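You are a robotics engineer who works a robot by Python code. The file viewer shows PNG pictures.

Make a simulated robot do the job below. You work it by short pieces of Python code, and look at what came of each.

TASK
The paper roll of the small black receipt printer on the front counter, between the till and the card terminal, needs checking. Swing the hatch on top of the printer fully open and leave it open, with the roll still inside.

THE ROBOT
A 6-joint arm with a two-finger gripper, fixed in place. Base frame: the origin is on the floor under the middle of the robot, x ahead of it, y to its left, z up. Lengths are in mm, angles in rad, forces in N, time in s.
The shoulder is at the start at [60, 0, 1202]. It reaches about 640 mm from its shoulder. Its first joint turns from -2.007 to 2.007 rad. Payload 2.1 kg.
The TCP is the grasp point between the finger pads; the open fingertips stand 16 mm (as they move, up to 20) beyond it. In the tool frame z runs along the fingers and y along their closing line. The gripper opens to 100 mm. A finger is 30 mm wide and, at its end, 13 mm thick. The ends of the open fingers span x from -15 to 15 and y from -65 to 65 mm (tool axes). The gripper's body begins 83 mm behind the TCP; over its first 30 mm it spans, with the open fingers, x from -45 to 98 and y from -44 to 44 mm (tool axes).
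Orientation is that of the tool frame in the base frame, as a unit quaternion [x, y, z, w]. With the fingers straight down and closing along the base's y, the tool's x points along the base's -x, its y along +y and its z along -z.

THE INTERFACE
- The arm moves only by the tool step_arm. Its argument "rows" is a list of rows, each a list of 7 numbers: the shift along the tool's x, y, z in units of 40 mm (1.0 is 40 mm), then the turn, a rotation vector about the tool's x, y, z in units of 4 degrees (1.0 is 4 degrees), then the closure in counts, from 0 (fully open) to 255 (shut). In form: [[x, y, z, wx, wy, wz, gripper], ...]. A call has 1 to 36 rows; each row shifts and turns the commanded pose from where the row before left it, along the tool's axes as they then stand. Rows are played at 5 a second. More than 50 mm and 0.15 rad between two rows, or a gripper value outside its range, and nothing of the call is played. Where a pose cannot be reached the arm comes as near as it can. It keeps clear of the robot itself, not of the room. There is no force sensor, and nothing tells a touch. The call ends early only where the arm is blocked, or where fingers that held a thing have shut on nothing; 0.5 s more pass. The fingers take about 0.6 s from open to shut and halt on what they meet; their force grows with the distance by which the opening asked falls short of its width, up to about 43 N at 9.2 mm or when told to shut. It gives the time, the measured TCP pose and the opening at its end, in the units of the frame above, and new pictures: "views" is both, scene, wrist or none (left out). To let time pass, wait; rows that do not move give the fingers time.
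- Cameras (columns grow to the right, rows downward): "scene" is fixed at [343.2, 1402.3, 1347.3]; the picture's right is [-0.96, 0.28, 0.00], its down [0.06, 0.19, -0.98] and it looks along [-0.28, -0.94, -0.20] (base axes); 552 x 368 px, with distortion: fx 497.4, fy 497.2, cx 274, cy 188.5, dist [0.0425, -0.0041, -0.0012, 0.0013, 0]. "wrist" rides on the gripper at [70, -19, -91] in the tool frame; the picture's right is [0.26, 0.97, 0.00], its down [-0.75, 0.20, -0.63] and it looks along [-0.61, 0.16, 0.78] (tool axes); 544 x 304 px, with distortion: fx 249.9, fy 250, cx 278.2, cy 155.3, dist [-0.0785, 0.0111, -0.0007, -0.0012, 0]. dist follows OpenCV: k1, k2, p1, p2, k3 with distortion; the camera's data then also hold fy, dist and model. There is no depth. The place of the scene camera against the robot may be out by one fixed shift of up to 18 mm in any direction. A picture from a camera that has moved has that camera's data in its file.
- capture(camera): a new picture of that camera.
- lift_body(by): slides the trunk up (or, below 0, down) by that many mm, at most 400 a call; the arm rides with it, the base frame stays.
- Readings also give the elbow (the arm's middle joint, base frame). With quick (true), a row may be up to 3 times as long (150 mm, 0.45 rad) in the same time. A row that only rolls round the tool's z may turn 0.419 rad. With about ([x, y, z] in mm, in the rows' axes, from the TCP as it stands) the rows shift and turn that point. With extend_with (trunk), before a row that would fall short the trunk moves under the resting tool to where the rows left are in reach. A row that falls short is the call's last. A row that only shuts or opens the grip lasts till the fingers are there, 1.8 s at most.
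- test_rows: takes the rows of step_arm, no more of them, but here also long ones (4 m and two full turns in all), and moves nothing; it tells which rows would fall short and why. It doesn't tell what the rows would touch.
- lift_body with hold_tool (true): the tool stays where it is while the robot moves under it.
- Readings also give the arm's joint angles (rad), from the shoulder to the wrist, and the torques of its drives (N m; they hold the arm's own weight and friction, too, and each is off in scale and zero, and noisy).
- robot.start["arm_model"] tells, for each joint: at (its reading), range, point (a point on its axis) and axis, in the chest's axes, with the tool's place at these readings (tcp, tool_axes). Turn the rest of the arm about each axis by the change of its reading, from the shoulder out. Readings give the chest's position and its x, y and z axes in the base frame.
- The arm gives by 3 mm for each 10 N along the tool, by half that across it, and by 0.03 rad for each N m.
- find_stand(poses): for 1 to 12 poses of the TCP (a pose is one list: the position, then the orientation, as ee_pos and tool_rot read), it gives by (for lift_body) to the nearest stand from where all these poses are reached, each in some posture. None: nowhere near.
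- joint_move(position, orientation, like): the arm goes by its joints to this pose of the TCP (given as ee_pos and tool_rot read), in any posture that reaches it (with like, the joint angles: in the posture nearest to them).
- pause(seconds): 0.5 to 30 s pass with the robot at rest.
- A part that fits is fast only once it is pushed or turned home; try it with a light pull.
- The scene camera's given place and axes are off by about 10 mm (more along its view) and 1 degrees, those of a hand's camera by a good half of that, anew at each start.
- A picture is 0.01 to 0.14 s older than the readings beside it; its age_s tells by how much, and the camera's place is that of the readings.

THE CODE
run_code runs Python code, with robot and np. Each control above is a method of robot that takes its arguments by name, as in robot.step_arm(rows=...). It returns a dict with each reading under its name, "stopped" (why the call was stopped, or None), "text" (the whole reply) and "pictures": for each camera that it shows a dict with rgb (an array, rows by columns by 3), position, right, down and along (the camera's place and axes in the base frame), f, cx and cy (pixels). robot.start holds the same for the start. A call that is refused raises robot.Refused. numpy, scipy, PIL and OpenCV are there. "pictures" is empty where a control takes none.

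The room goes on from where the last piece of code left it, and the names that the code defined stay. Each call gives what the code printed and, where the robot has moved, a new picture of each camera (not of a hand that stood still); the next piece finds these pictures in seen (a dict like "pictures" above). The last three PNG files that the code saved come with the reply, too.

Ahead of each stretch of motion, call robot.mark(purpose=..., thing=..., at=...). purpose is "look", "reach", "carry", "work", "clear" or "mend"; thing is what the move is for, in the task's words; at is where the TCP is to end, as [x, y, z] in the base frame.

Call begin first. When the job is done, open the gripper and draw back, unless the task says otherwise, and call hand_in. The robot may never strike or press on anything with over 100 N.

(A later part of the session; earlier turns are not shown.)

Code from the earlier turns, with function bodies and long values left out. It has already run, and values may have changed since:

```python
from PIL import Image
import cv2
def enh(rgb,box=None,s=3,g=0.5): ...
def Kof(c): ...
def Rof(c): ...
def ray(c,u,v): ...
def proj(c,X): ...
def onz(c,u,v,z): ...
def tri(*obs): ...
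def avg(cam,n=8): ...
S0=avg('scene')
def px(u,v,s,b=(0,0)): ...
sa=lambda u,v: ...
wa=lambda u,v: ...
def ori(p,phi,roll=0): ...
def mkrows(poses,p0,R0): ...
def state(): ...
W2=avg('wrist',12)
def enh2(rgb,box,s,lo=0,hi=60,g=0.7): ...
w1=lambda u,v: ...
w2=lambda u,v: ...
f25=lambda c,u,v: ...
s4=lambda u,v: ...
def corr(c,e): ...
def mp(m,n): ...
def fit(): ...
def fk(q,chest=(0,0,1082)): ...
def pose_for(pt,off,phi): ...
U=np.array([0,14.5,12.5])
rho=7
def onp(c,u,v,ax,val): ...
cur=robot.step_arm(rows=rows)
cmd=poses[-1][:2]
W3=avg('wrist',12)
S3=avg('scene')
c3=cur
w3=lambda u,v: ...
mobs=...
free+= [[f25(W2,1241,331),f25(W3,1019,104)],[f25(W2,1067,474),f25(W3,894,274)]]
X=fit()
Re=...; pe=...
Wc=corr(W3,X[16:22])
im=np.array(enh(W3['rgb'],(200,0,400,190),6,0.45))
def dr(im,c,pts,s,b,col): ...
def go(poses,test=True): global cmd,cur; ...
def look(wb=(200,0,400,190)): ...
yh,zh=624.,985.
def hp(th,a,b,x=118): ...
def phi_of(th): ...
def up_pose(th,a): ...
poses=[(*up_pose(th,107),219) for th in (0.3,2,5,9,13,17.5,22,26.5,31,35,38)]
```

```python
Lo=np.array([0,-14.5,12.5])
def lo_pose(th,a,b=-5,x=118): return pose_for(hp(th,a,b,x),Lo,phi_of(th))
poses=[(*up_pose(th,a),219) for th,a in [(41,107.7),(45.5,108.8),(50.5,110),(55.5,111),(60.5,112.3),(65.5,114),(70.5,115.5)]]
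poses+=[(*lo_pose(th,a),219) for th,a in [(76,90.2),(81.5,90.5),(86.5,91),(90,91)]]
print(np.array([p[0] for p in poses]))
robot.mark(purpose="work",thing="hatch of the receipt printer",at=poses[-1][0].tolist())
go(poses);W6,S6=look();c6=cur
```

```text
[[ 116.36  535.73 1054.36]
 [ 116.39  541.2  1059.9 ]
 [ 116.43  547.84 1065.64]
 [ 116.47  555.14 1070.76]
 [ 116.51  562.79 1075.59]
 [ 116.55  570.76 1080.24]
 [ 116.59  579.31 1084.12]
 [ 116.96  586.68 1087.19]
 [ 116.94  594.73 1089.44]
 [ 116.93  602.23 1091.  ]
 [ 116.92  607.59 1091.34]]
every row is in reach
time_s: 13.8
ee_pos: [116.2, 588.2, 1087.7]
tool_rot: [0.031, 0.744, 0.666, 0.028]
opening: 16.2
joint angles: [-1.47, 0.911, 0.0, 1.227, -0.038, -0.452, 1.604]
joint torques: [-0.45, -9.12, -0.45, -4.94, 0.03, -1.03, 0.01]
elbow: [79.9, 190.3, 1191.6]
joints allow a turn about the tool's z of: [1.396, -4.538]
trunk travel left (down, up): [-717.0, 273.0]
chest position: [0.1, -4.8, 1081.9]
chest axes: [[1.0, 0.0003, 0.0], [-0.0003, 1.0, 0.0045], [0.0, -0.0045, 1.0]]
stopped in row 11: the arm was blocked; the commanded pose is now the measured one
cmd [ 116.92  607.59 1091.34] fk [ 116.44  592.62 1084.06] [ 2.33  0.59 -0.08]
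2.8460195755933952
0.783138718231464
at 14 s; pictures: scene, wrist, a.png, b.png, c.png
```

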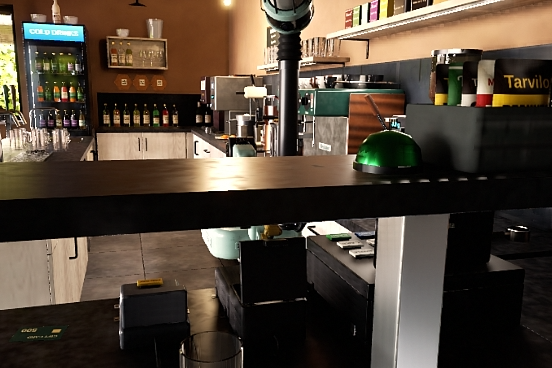

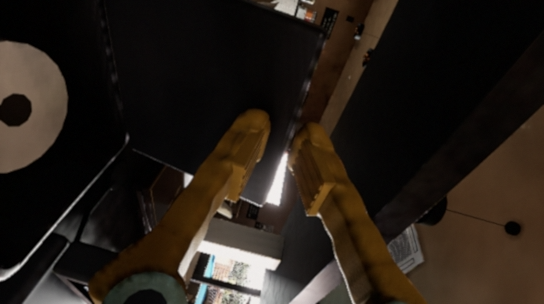

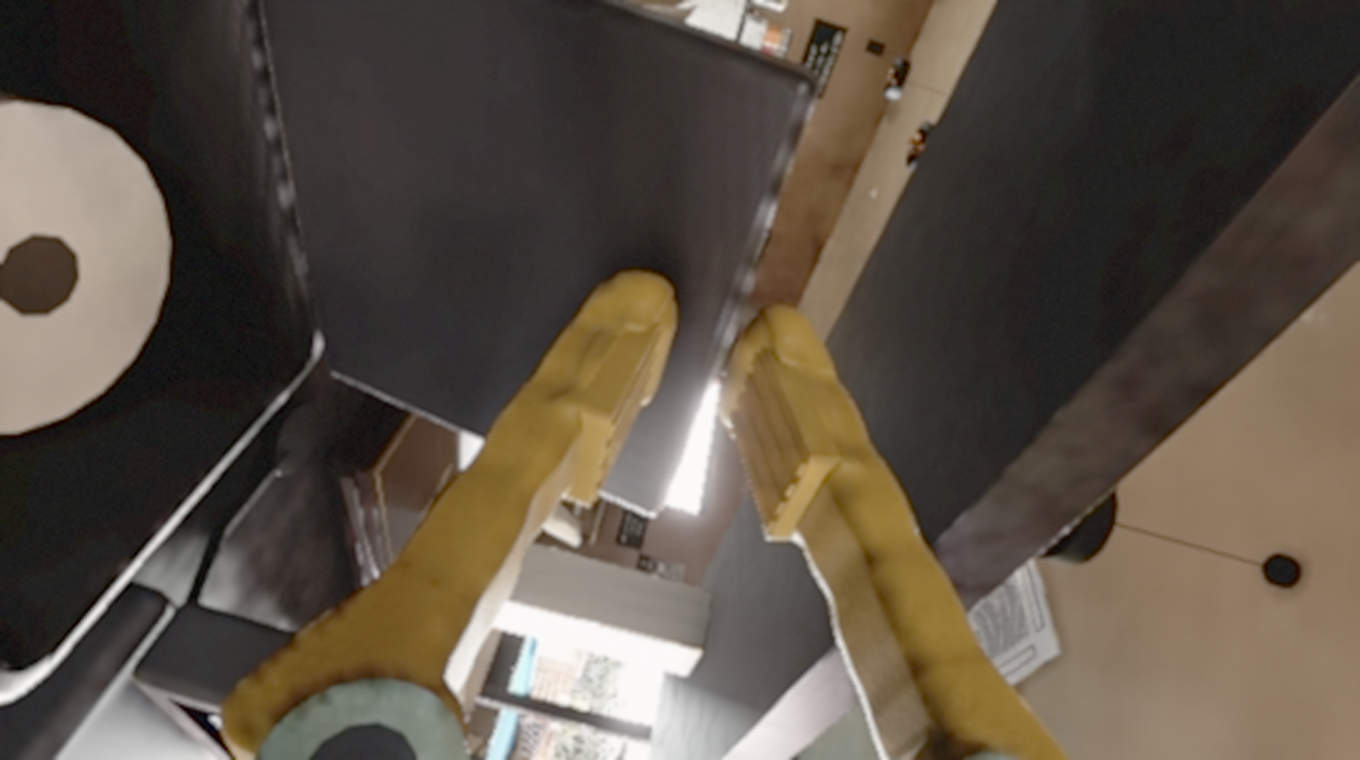

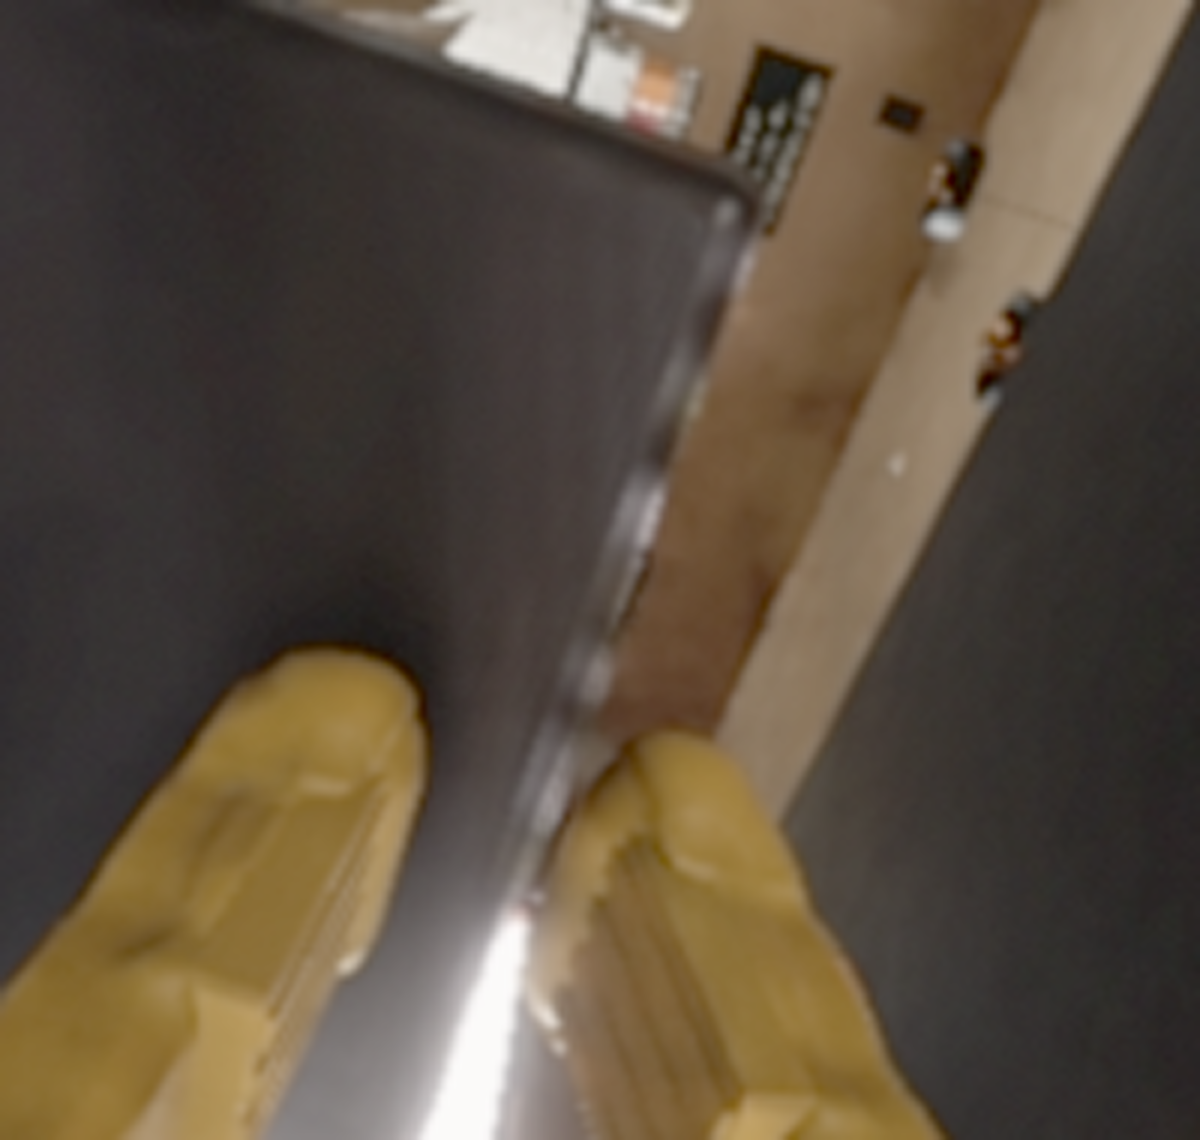

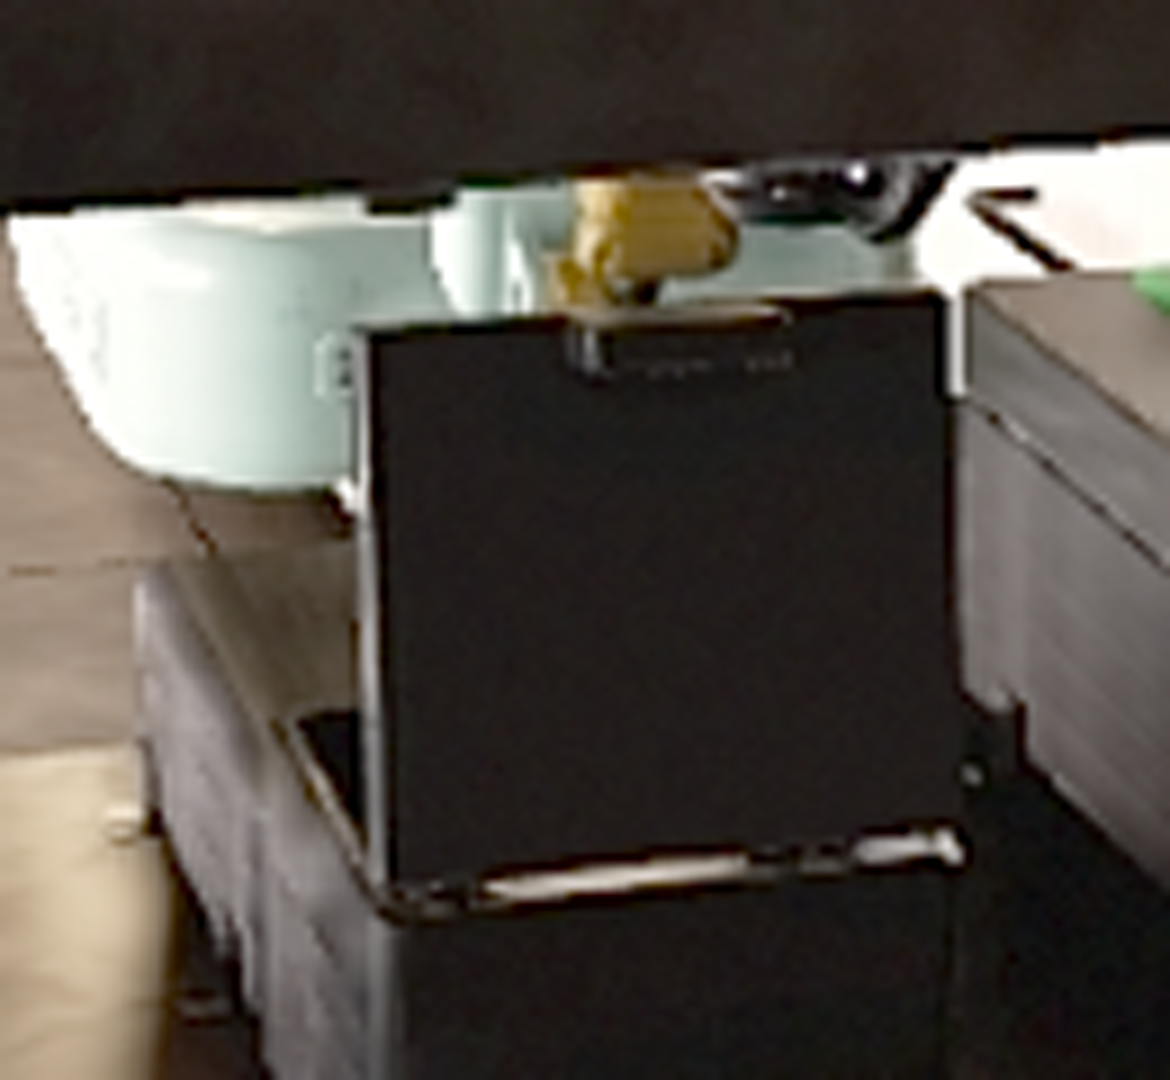

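```python
Sc=corr(S6,X[10:16])
for u,v,x in [(368,333,X[0]+X[4]),(945,292,X[0]-X[4])]:
    best=min((np.linalg.norm(proj(Sc,np.array([x,625.3,983])+[0,-105.6*np.cos(t)+7.5*np.sin(t),105.6*np.sin(t)+7.5*np.cos(t)])[0]-px(u,v,9,(200,205))),np.degrees(t)) for t in np.radians(np.arange(50,120,.5)));print(best)
cmd=state()
poses=[(cmd[0]+cmd[1].apply([0,0,-d]),cmd[1],219) for d in (4,10,16,20)]
robot.mark(purpose="clear",thing="hatch of the receipt printer",at=poses[-1][0].tolist())
go(poses);W7,S7=look()
```

```text
(np.float64(2.0122012735005264), np.float64(76.5))
(np.float64(1.5332680571283919), np.float64(74.0))
every row is in reach
time_s: 15.2
ee_pos: [115.1, 575.0, 1084.7]
tool_rot: [0.032, 0.746, 0.665, 0.029]
opening: 13.3
joint angles: [-1.47, 0.819, 0.0, 1.41, -0.031, -0.543, 1.595]
joint torques: [0.46, -11.14, -0.43, -5.1, 0.05, -1.47, 0.07]
elbow: [76.5, 179.4, 1210.7]
joints allow a turn about the tool's z of: [1.396, -4.538]
trunk travel left (down, up): [-717.0, 273.0]
chest position: [-0.2, 0.3, 1083.3]
chest axes: [[1.0, 0.0, 0.0], [0.0, 1.0, -0.0003], [0.0, 0.0003, 1.0]]
cmd [ 114.54  568.39 1089.91] fk [ 114.62  573.46 1084.56] [ 0.24 -0.16 -0.  ]
1.5587146865325077
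0.7842660417979416
at 15 s; pictures: scene, wrist, a.png, b.png, c.png
```

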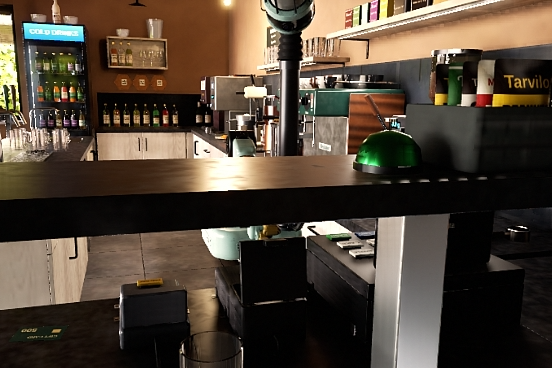

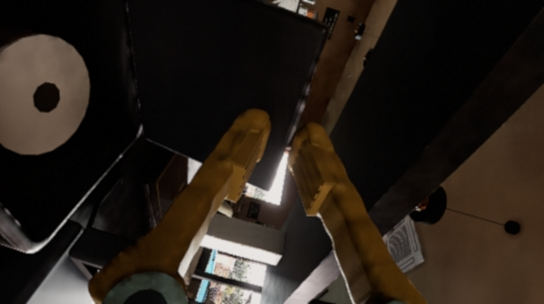

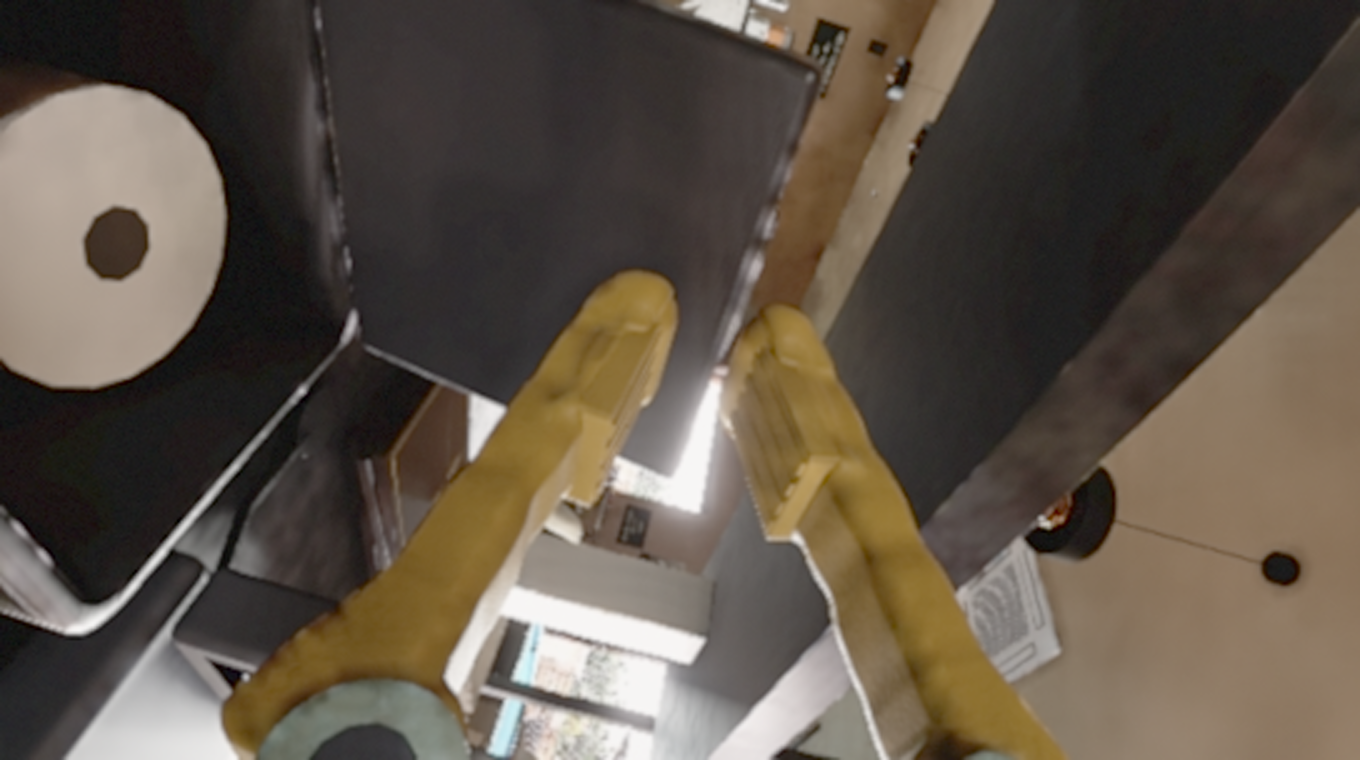

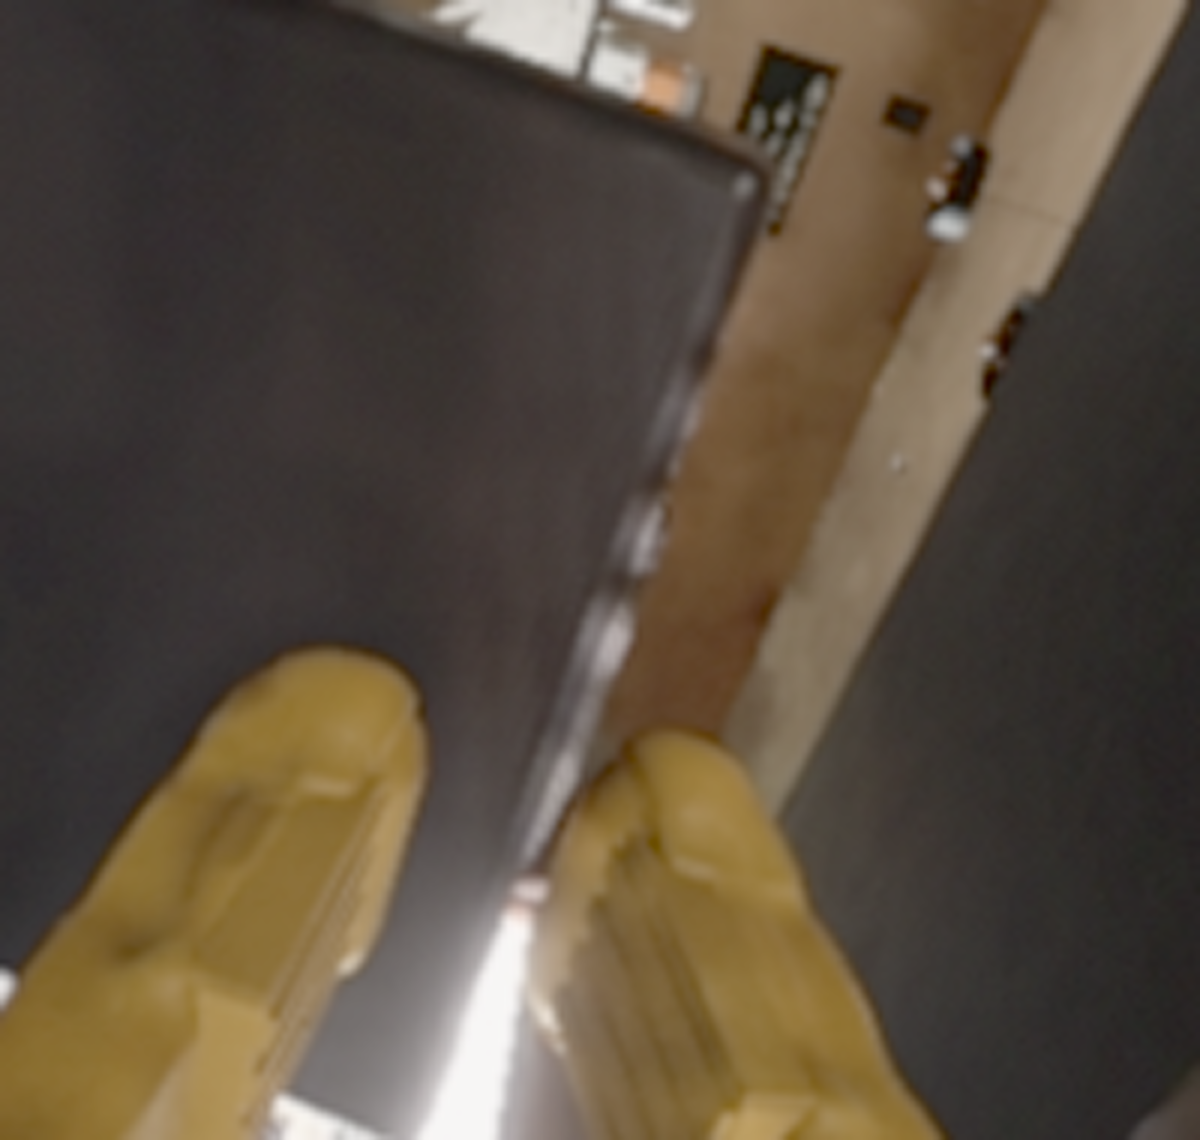

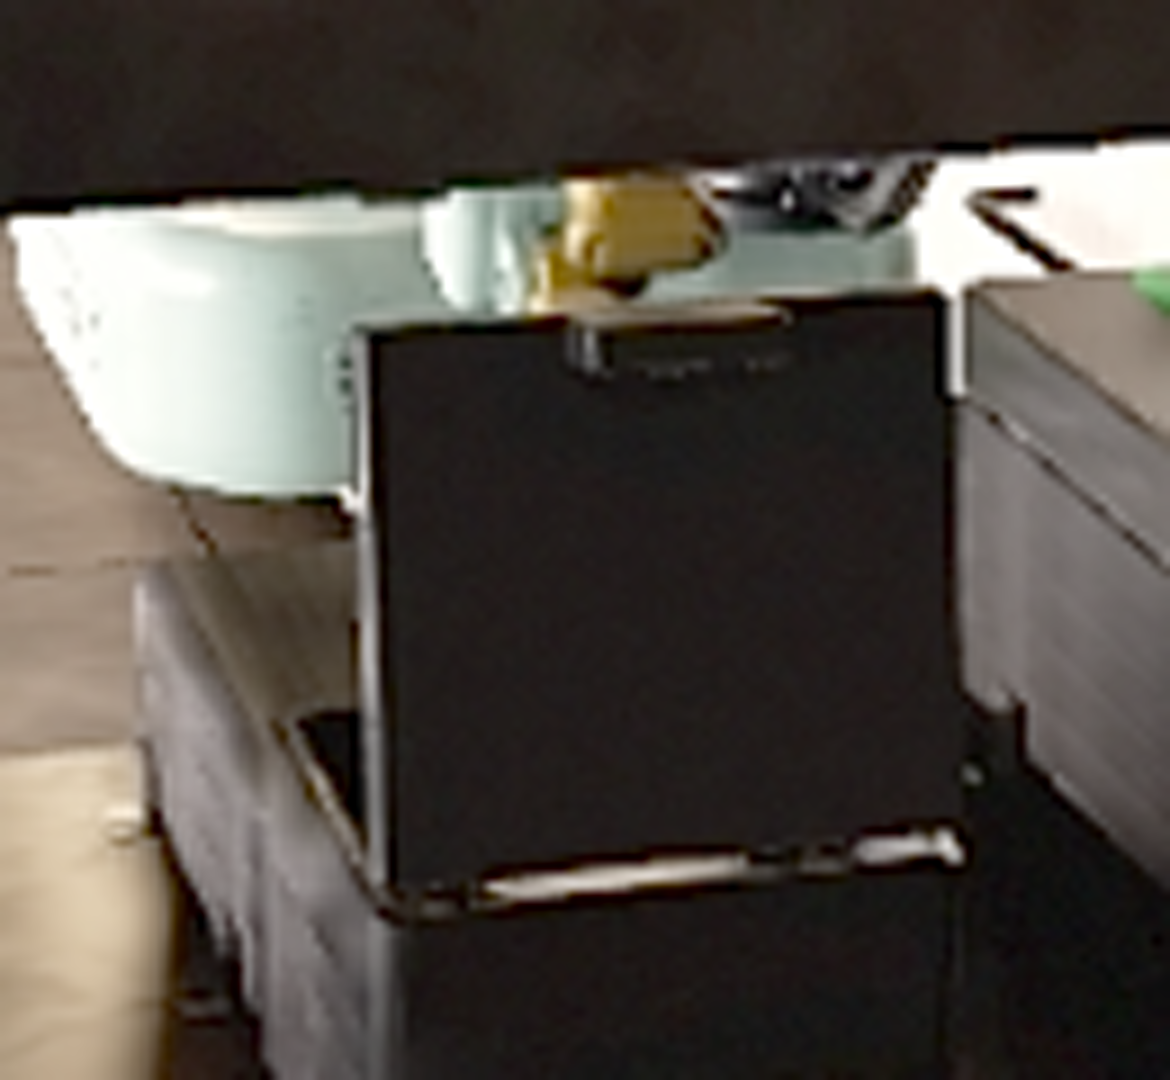

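```python
cmd=state();p9=np.array([107,490,1115.]);poses=[];N=7
for i in range(1,N+1):
    t=i/N;s=0.5*t+0.5*(3*t*t-2*t**3);p=cmd[0]+(p9-cmd[0])*s
    poses.append((p,ori(p,6.6+3*s),max(0,round(219*(1-1.3*t)))))
robot.mark(purpose="clear",thing="hatch of the receipt printer",at=p9.tolist())
go(poses);W8,S8=look()
print(np.abs(S8['rgb']-S6['rgb'])[243:305,240:306].mean())
Image.fromarray(np.vstack([np.array(enh(S['rgb'],(0,200,552,368),2.5,0.5)) for S in (S0,S8)])).save('b.png')
```

```text
every row is in reach
time_s: 17.0
ee_pos: [105.7, 488.0, 1116.3]
tool_rot: [0.038, 0.761, 0.647, 0.032]
opening: 100.2
joint angles: [-1.48, 0.386, 0.0, 1.97, 0.016, -0.625, 1.56]
joint torques: [0.39, -8.5, -0.44, -4.78, 0.05, -1.55, 0.03]
elbow: [66.6, 109.9, 1274.5]
joints allow a turn about the tool's z of: [1.396, -4.538]
trunk travel left (down, up): [-717.0, 273.0]
chest position: [-0.3, 0.0, 1083.3]
chest axes: [[1.0, 0.0, 0.0001], [0.0, 1.0, -0.0001], [-0.0001, 0.0001, 1.0]]
cmd [ 107.  490. 1115.] fk [ 106.71  488.42 1116.8 ] [-0.34 -0.16  0.05]
2.1386577657378743
0.7845006957571938
0.4330943847072879
at 17 s; pictures: scene, wrist, a.png, c.png, b.png
```

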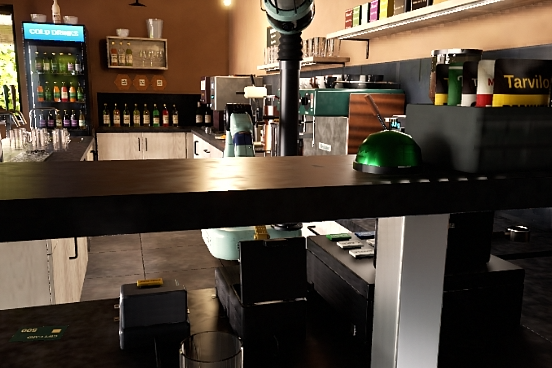

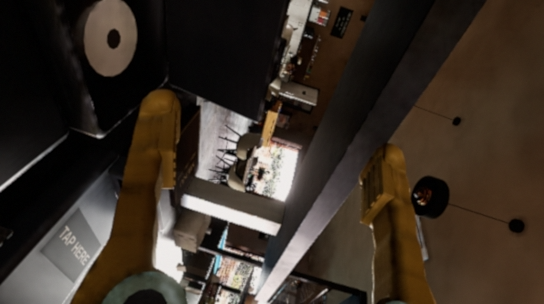

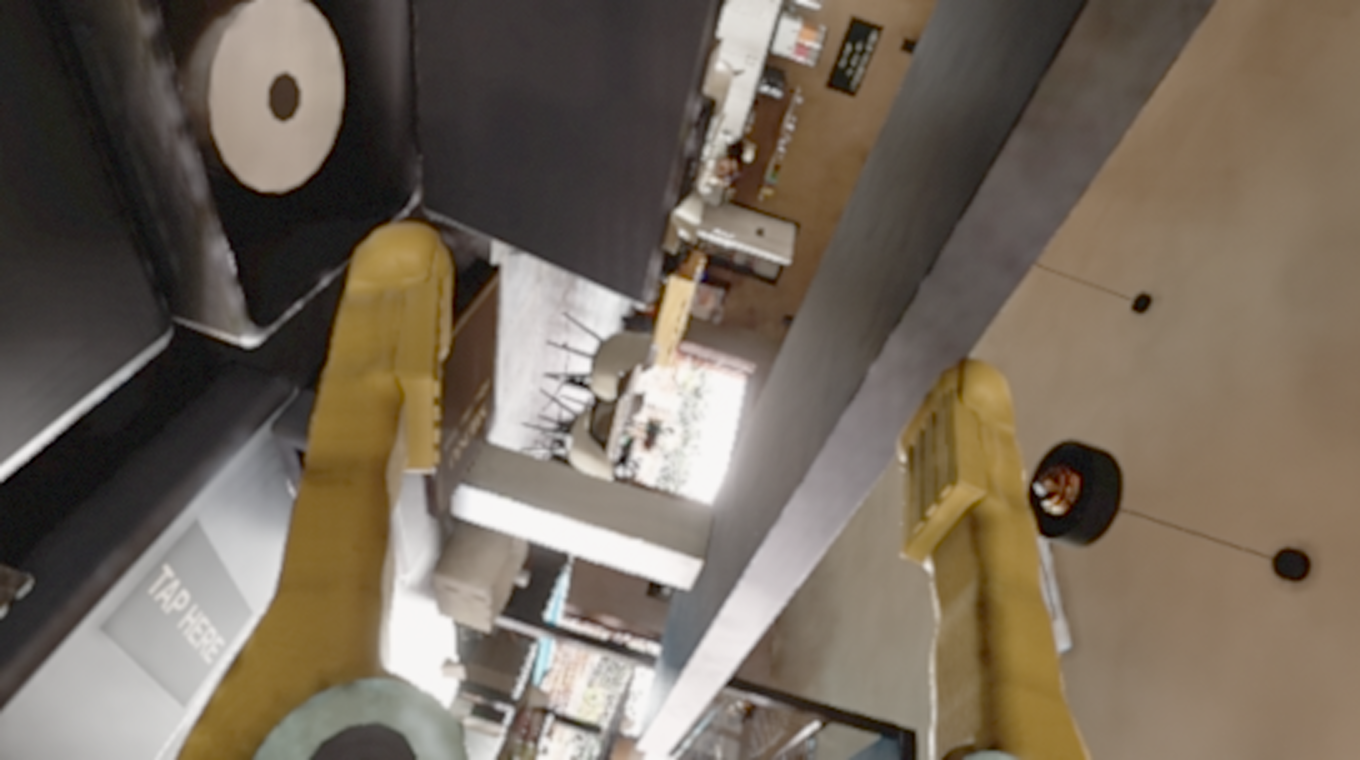

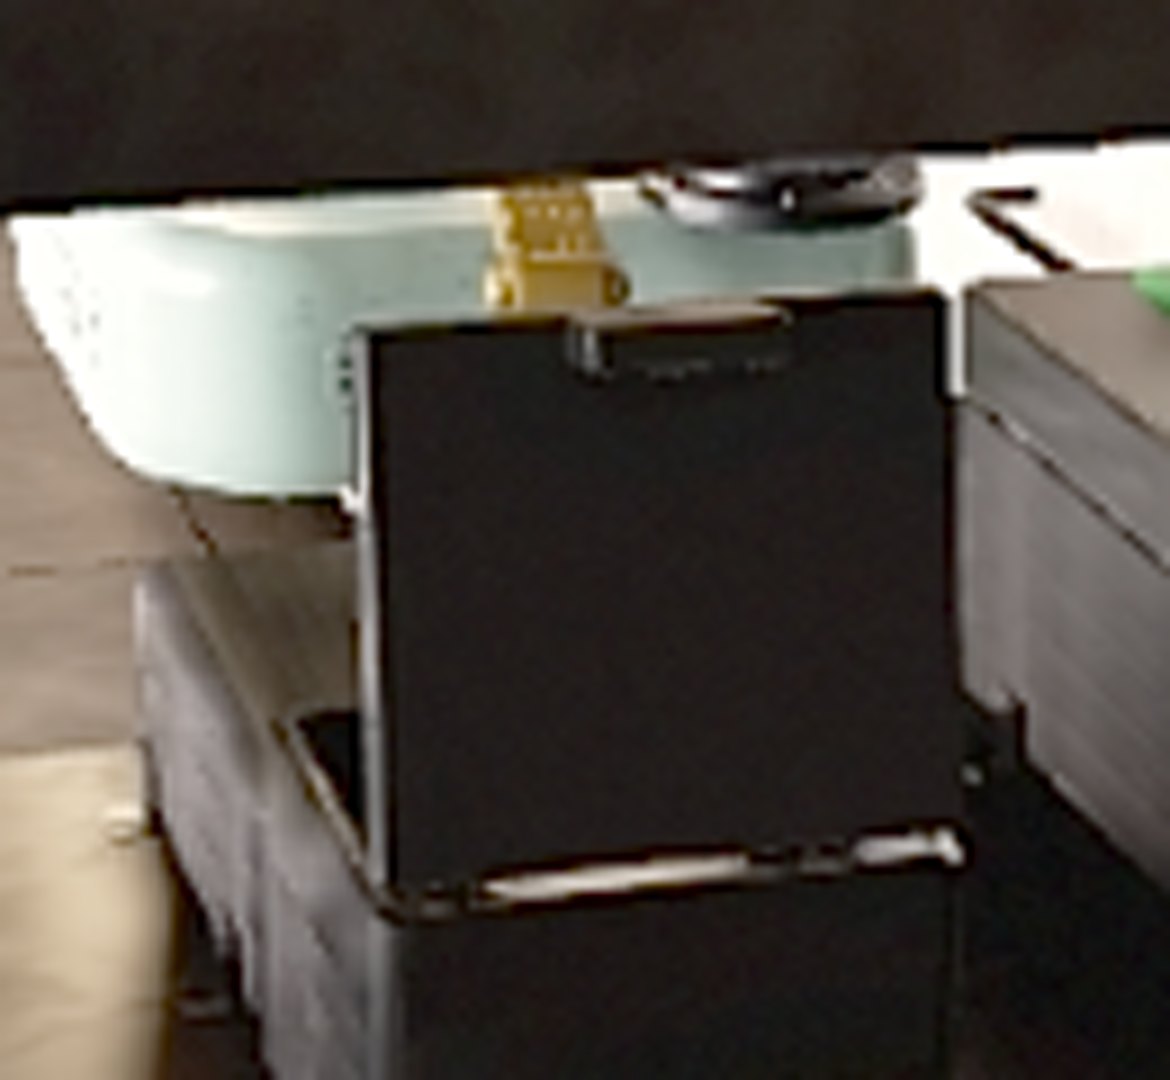

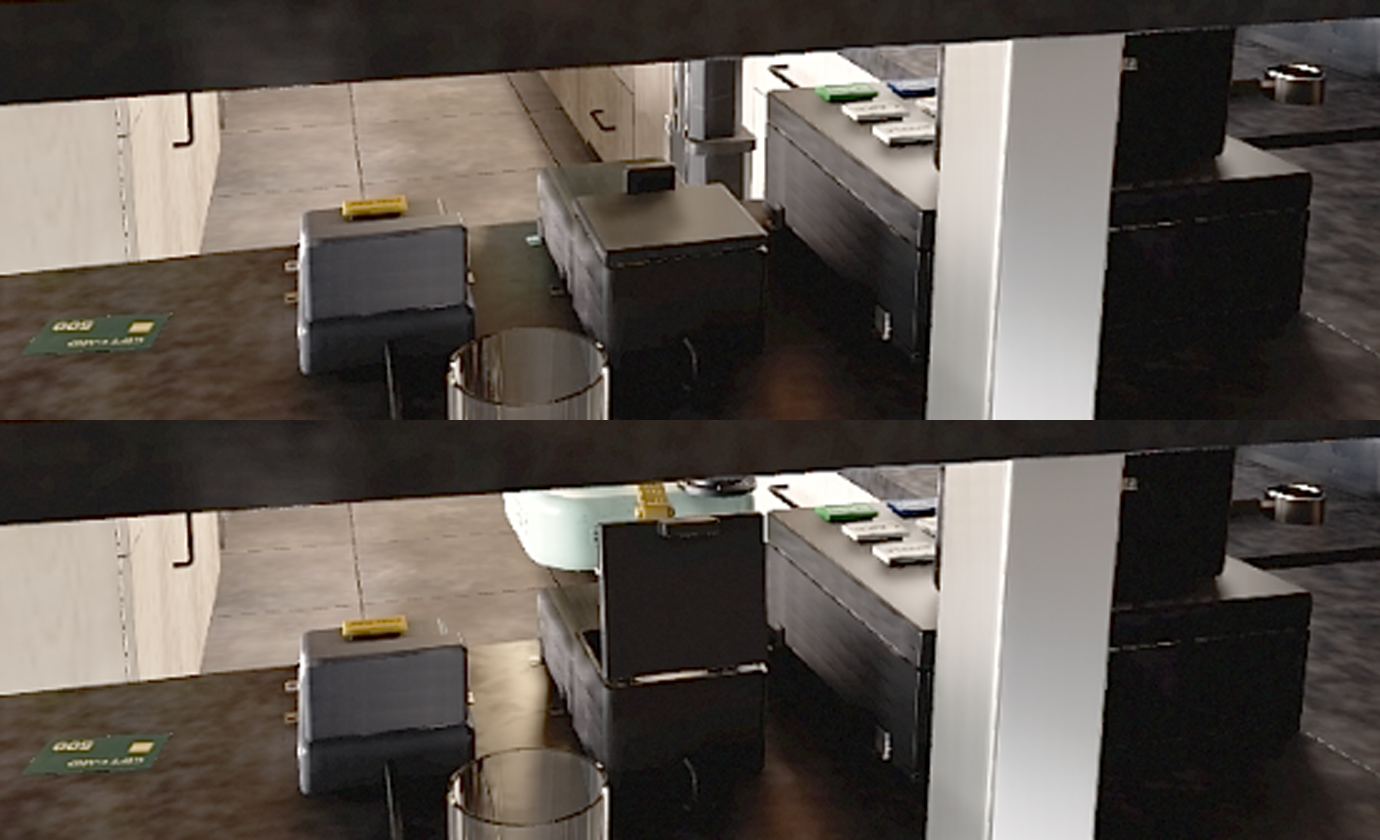

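Request:
hand_in()

```text
Handed in.
```

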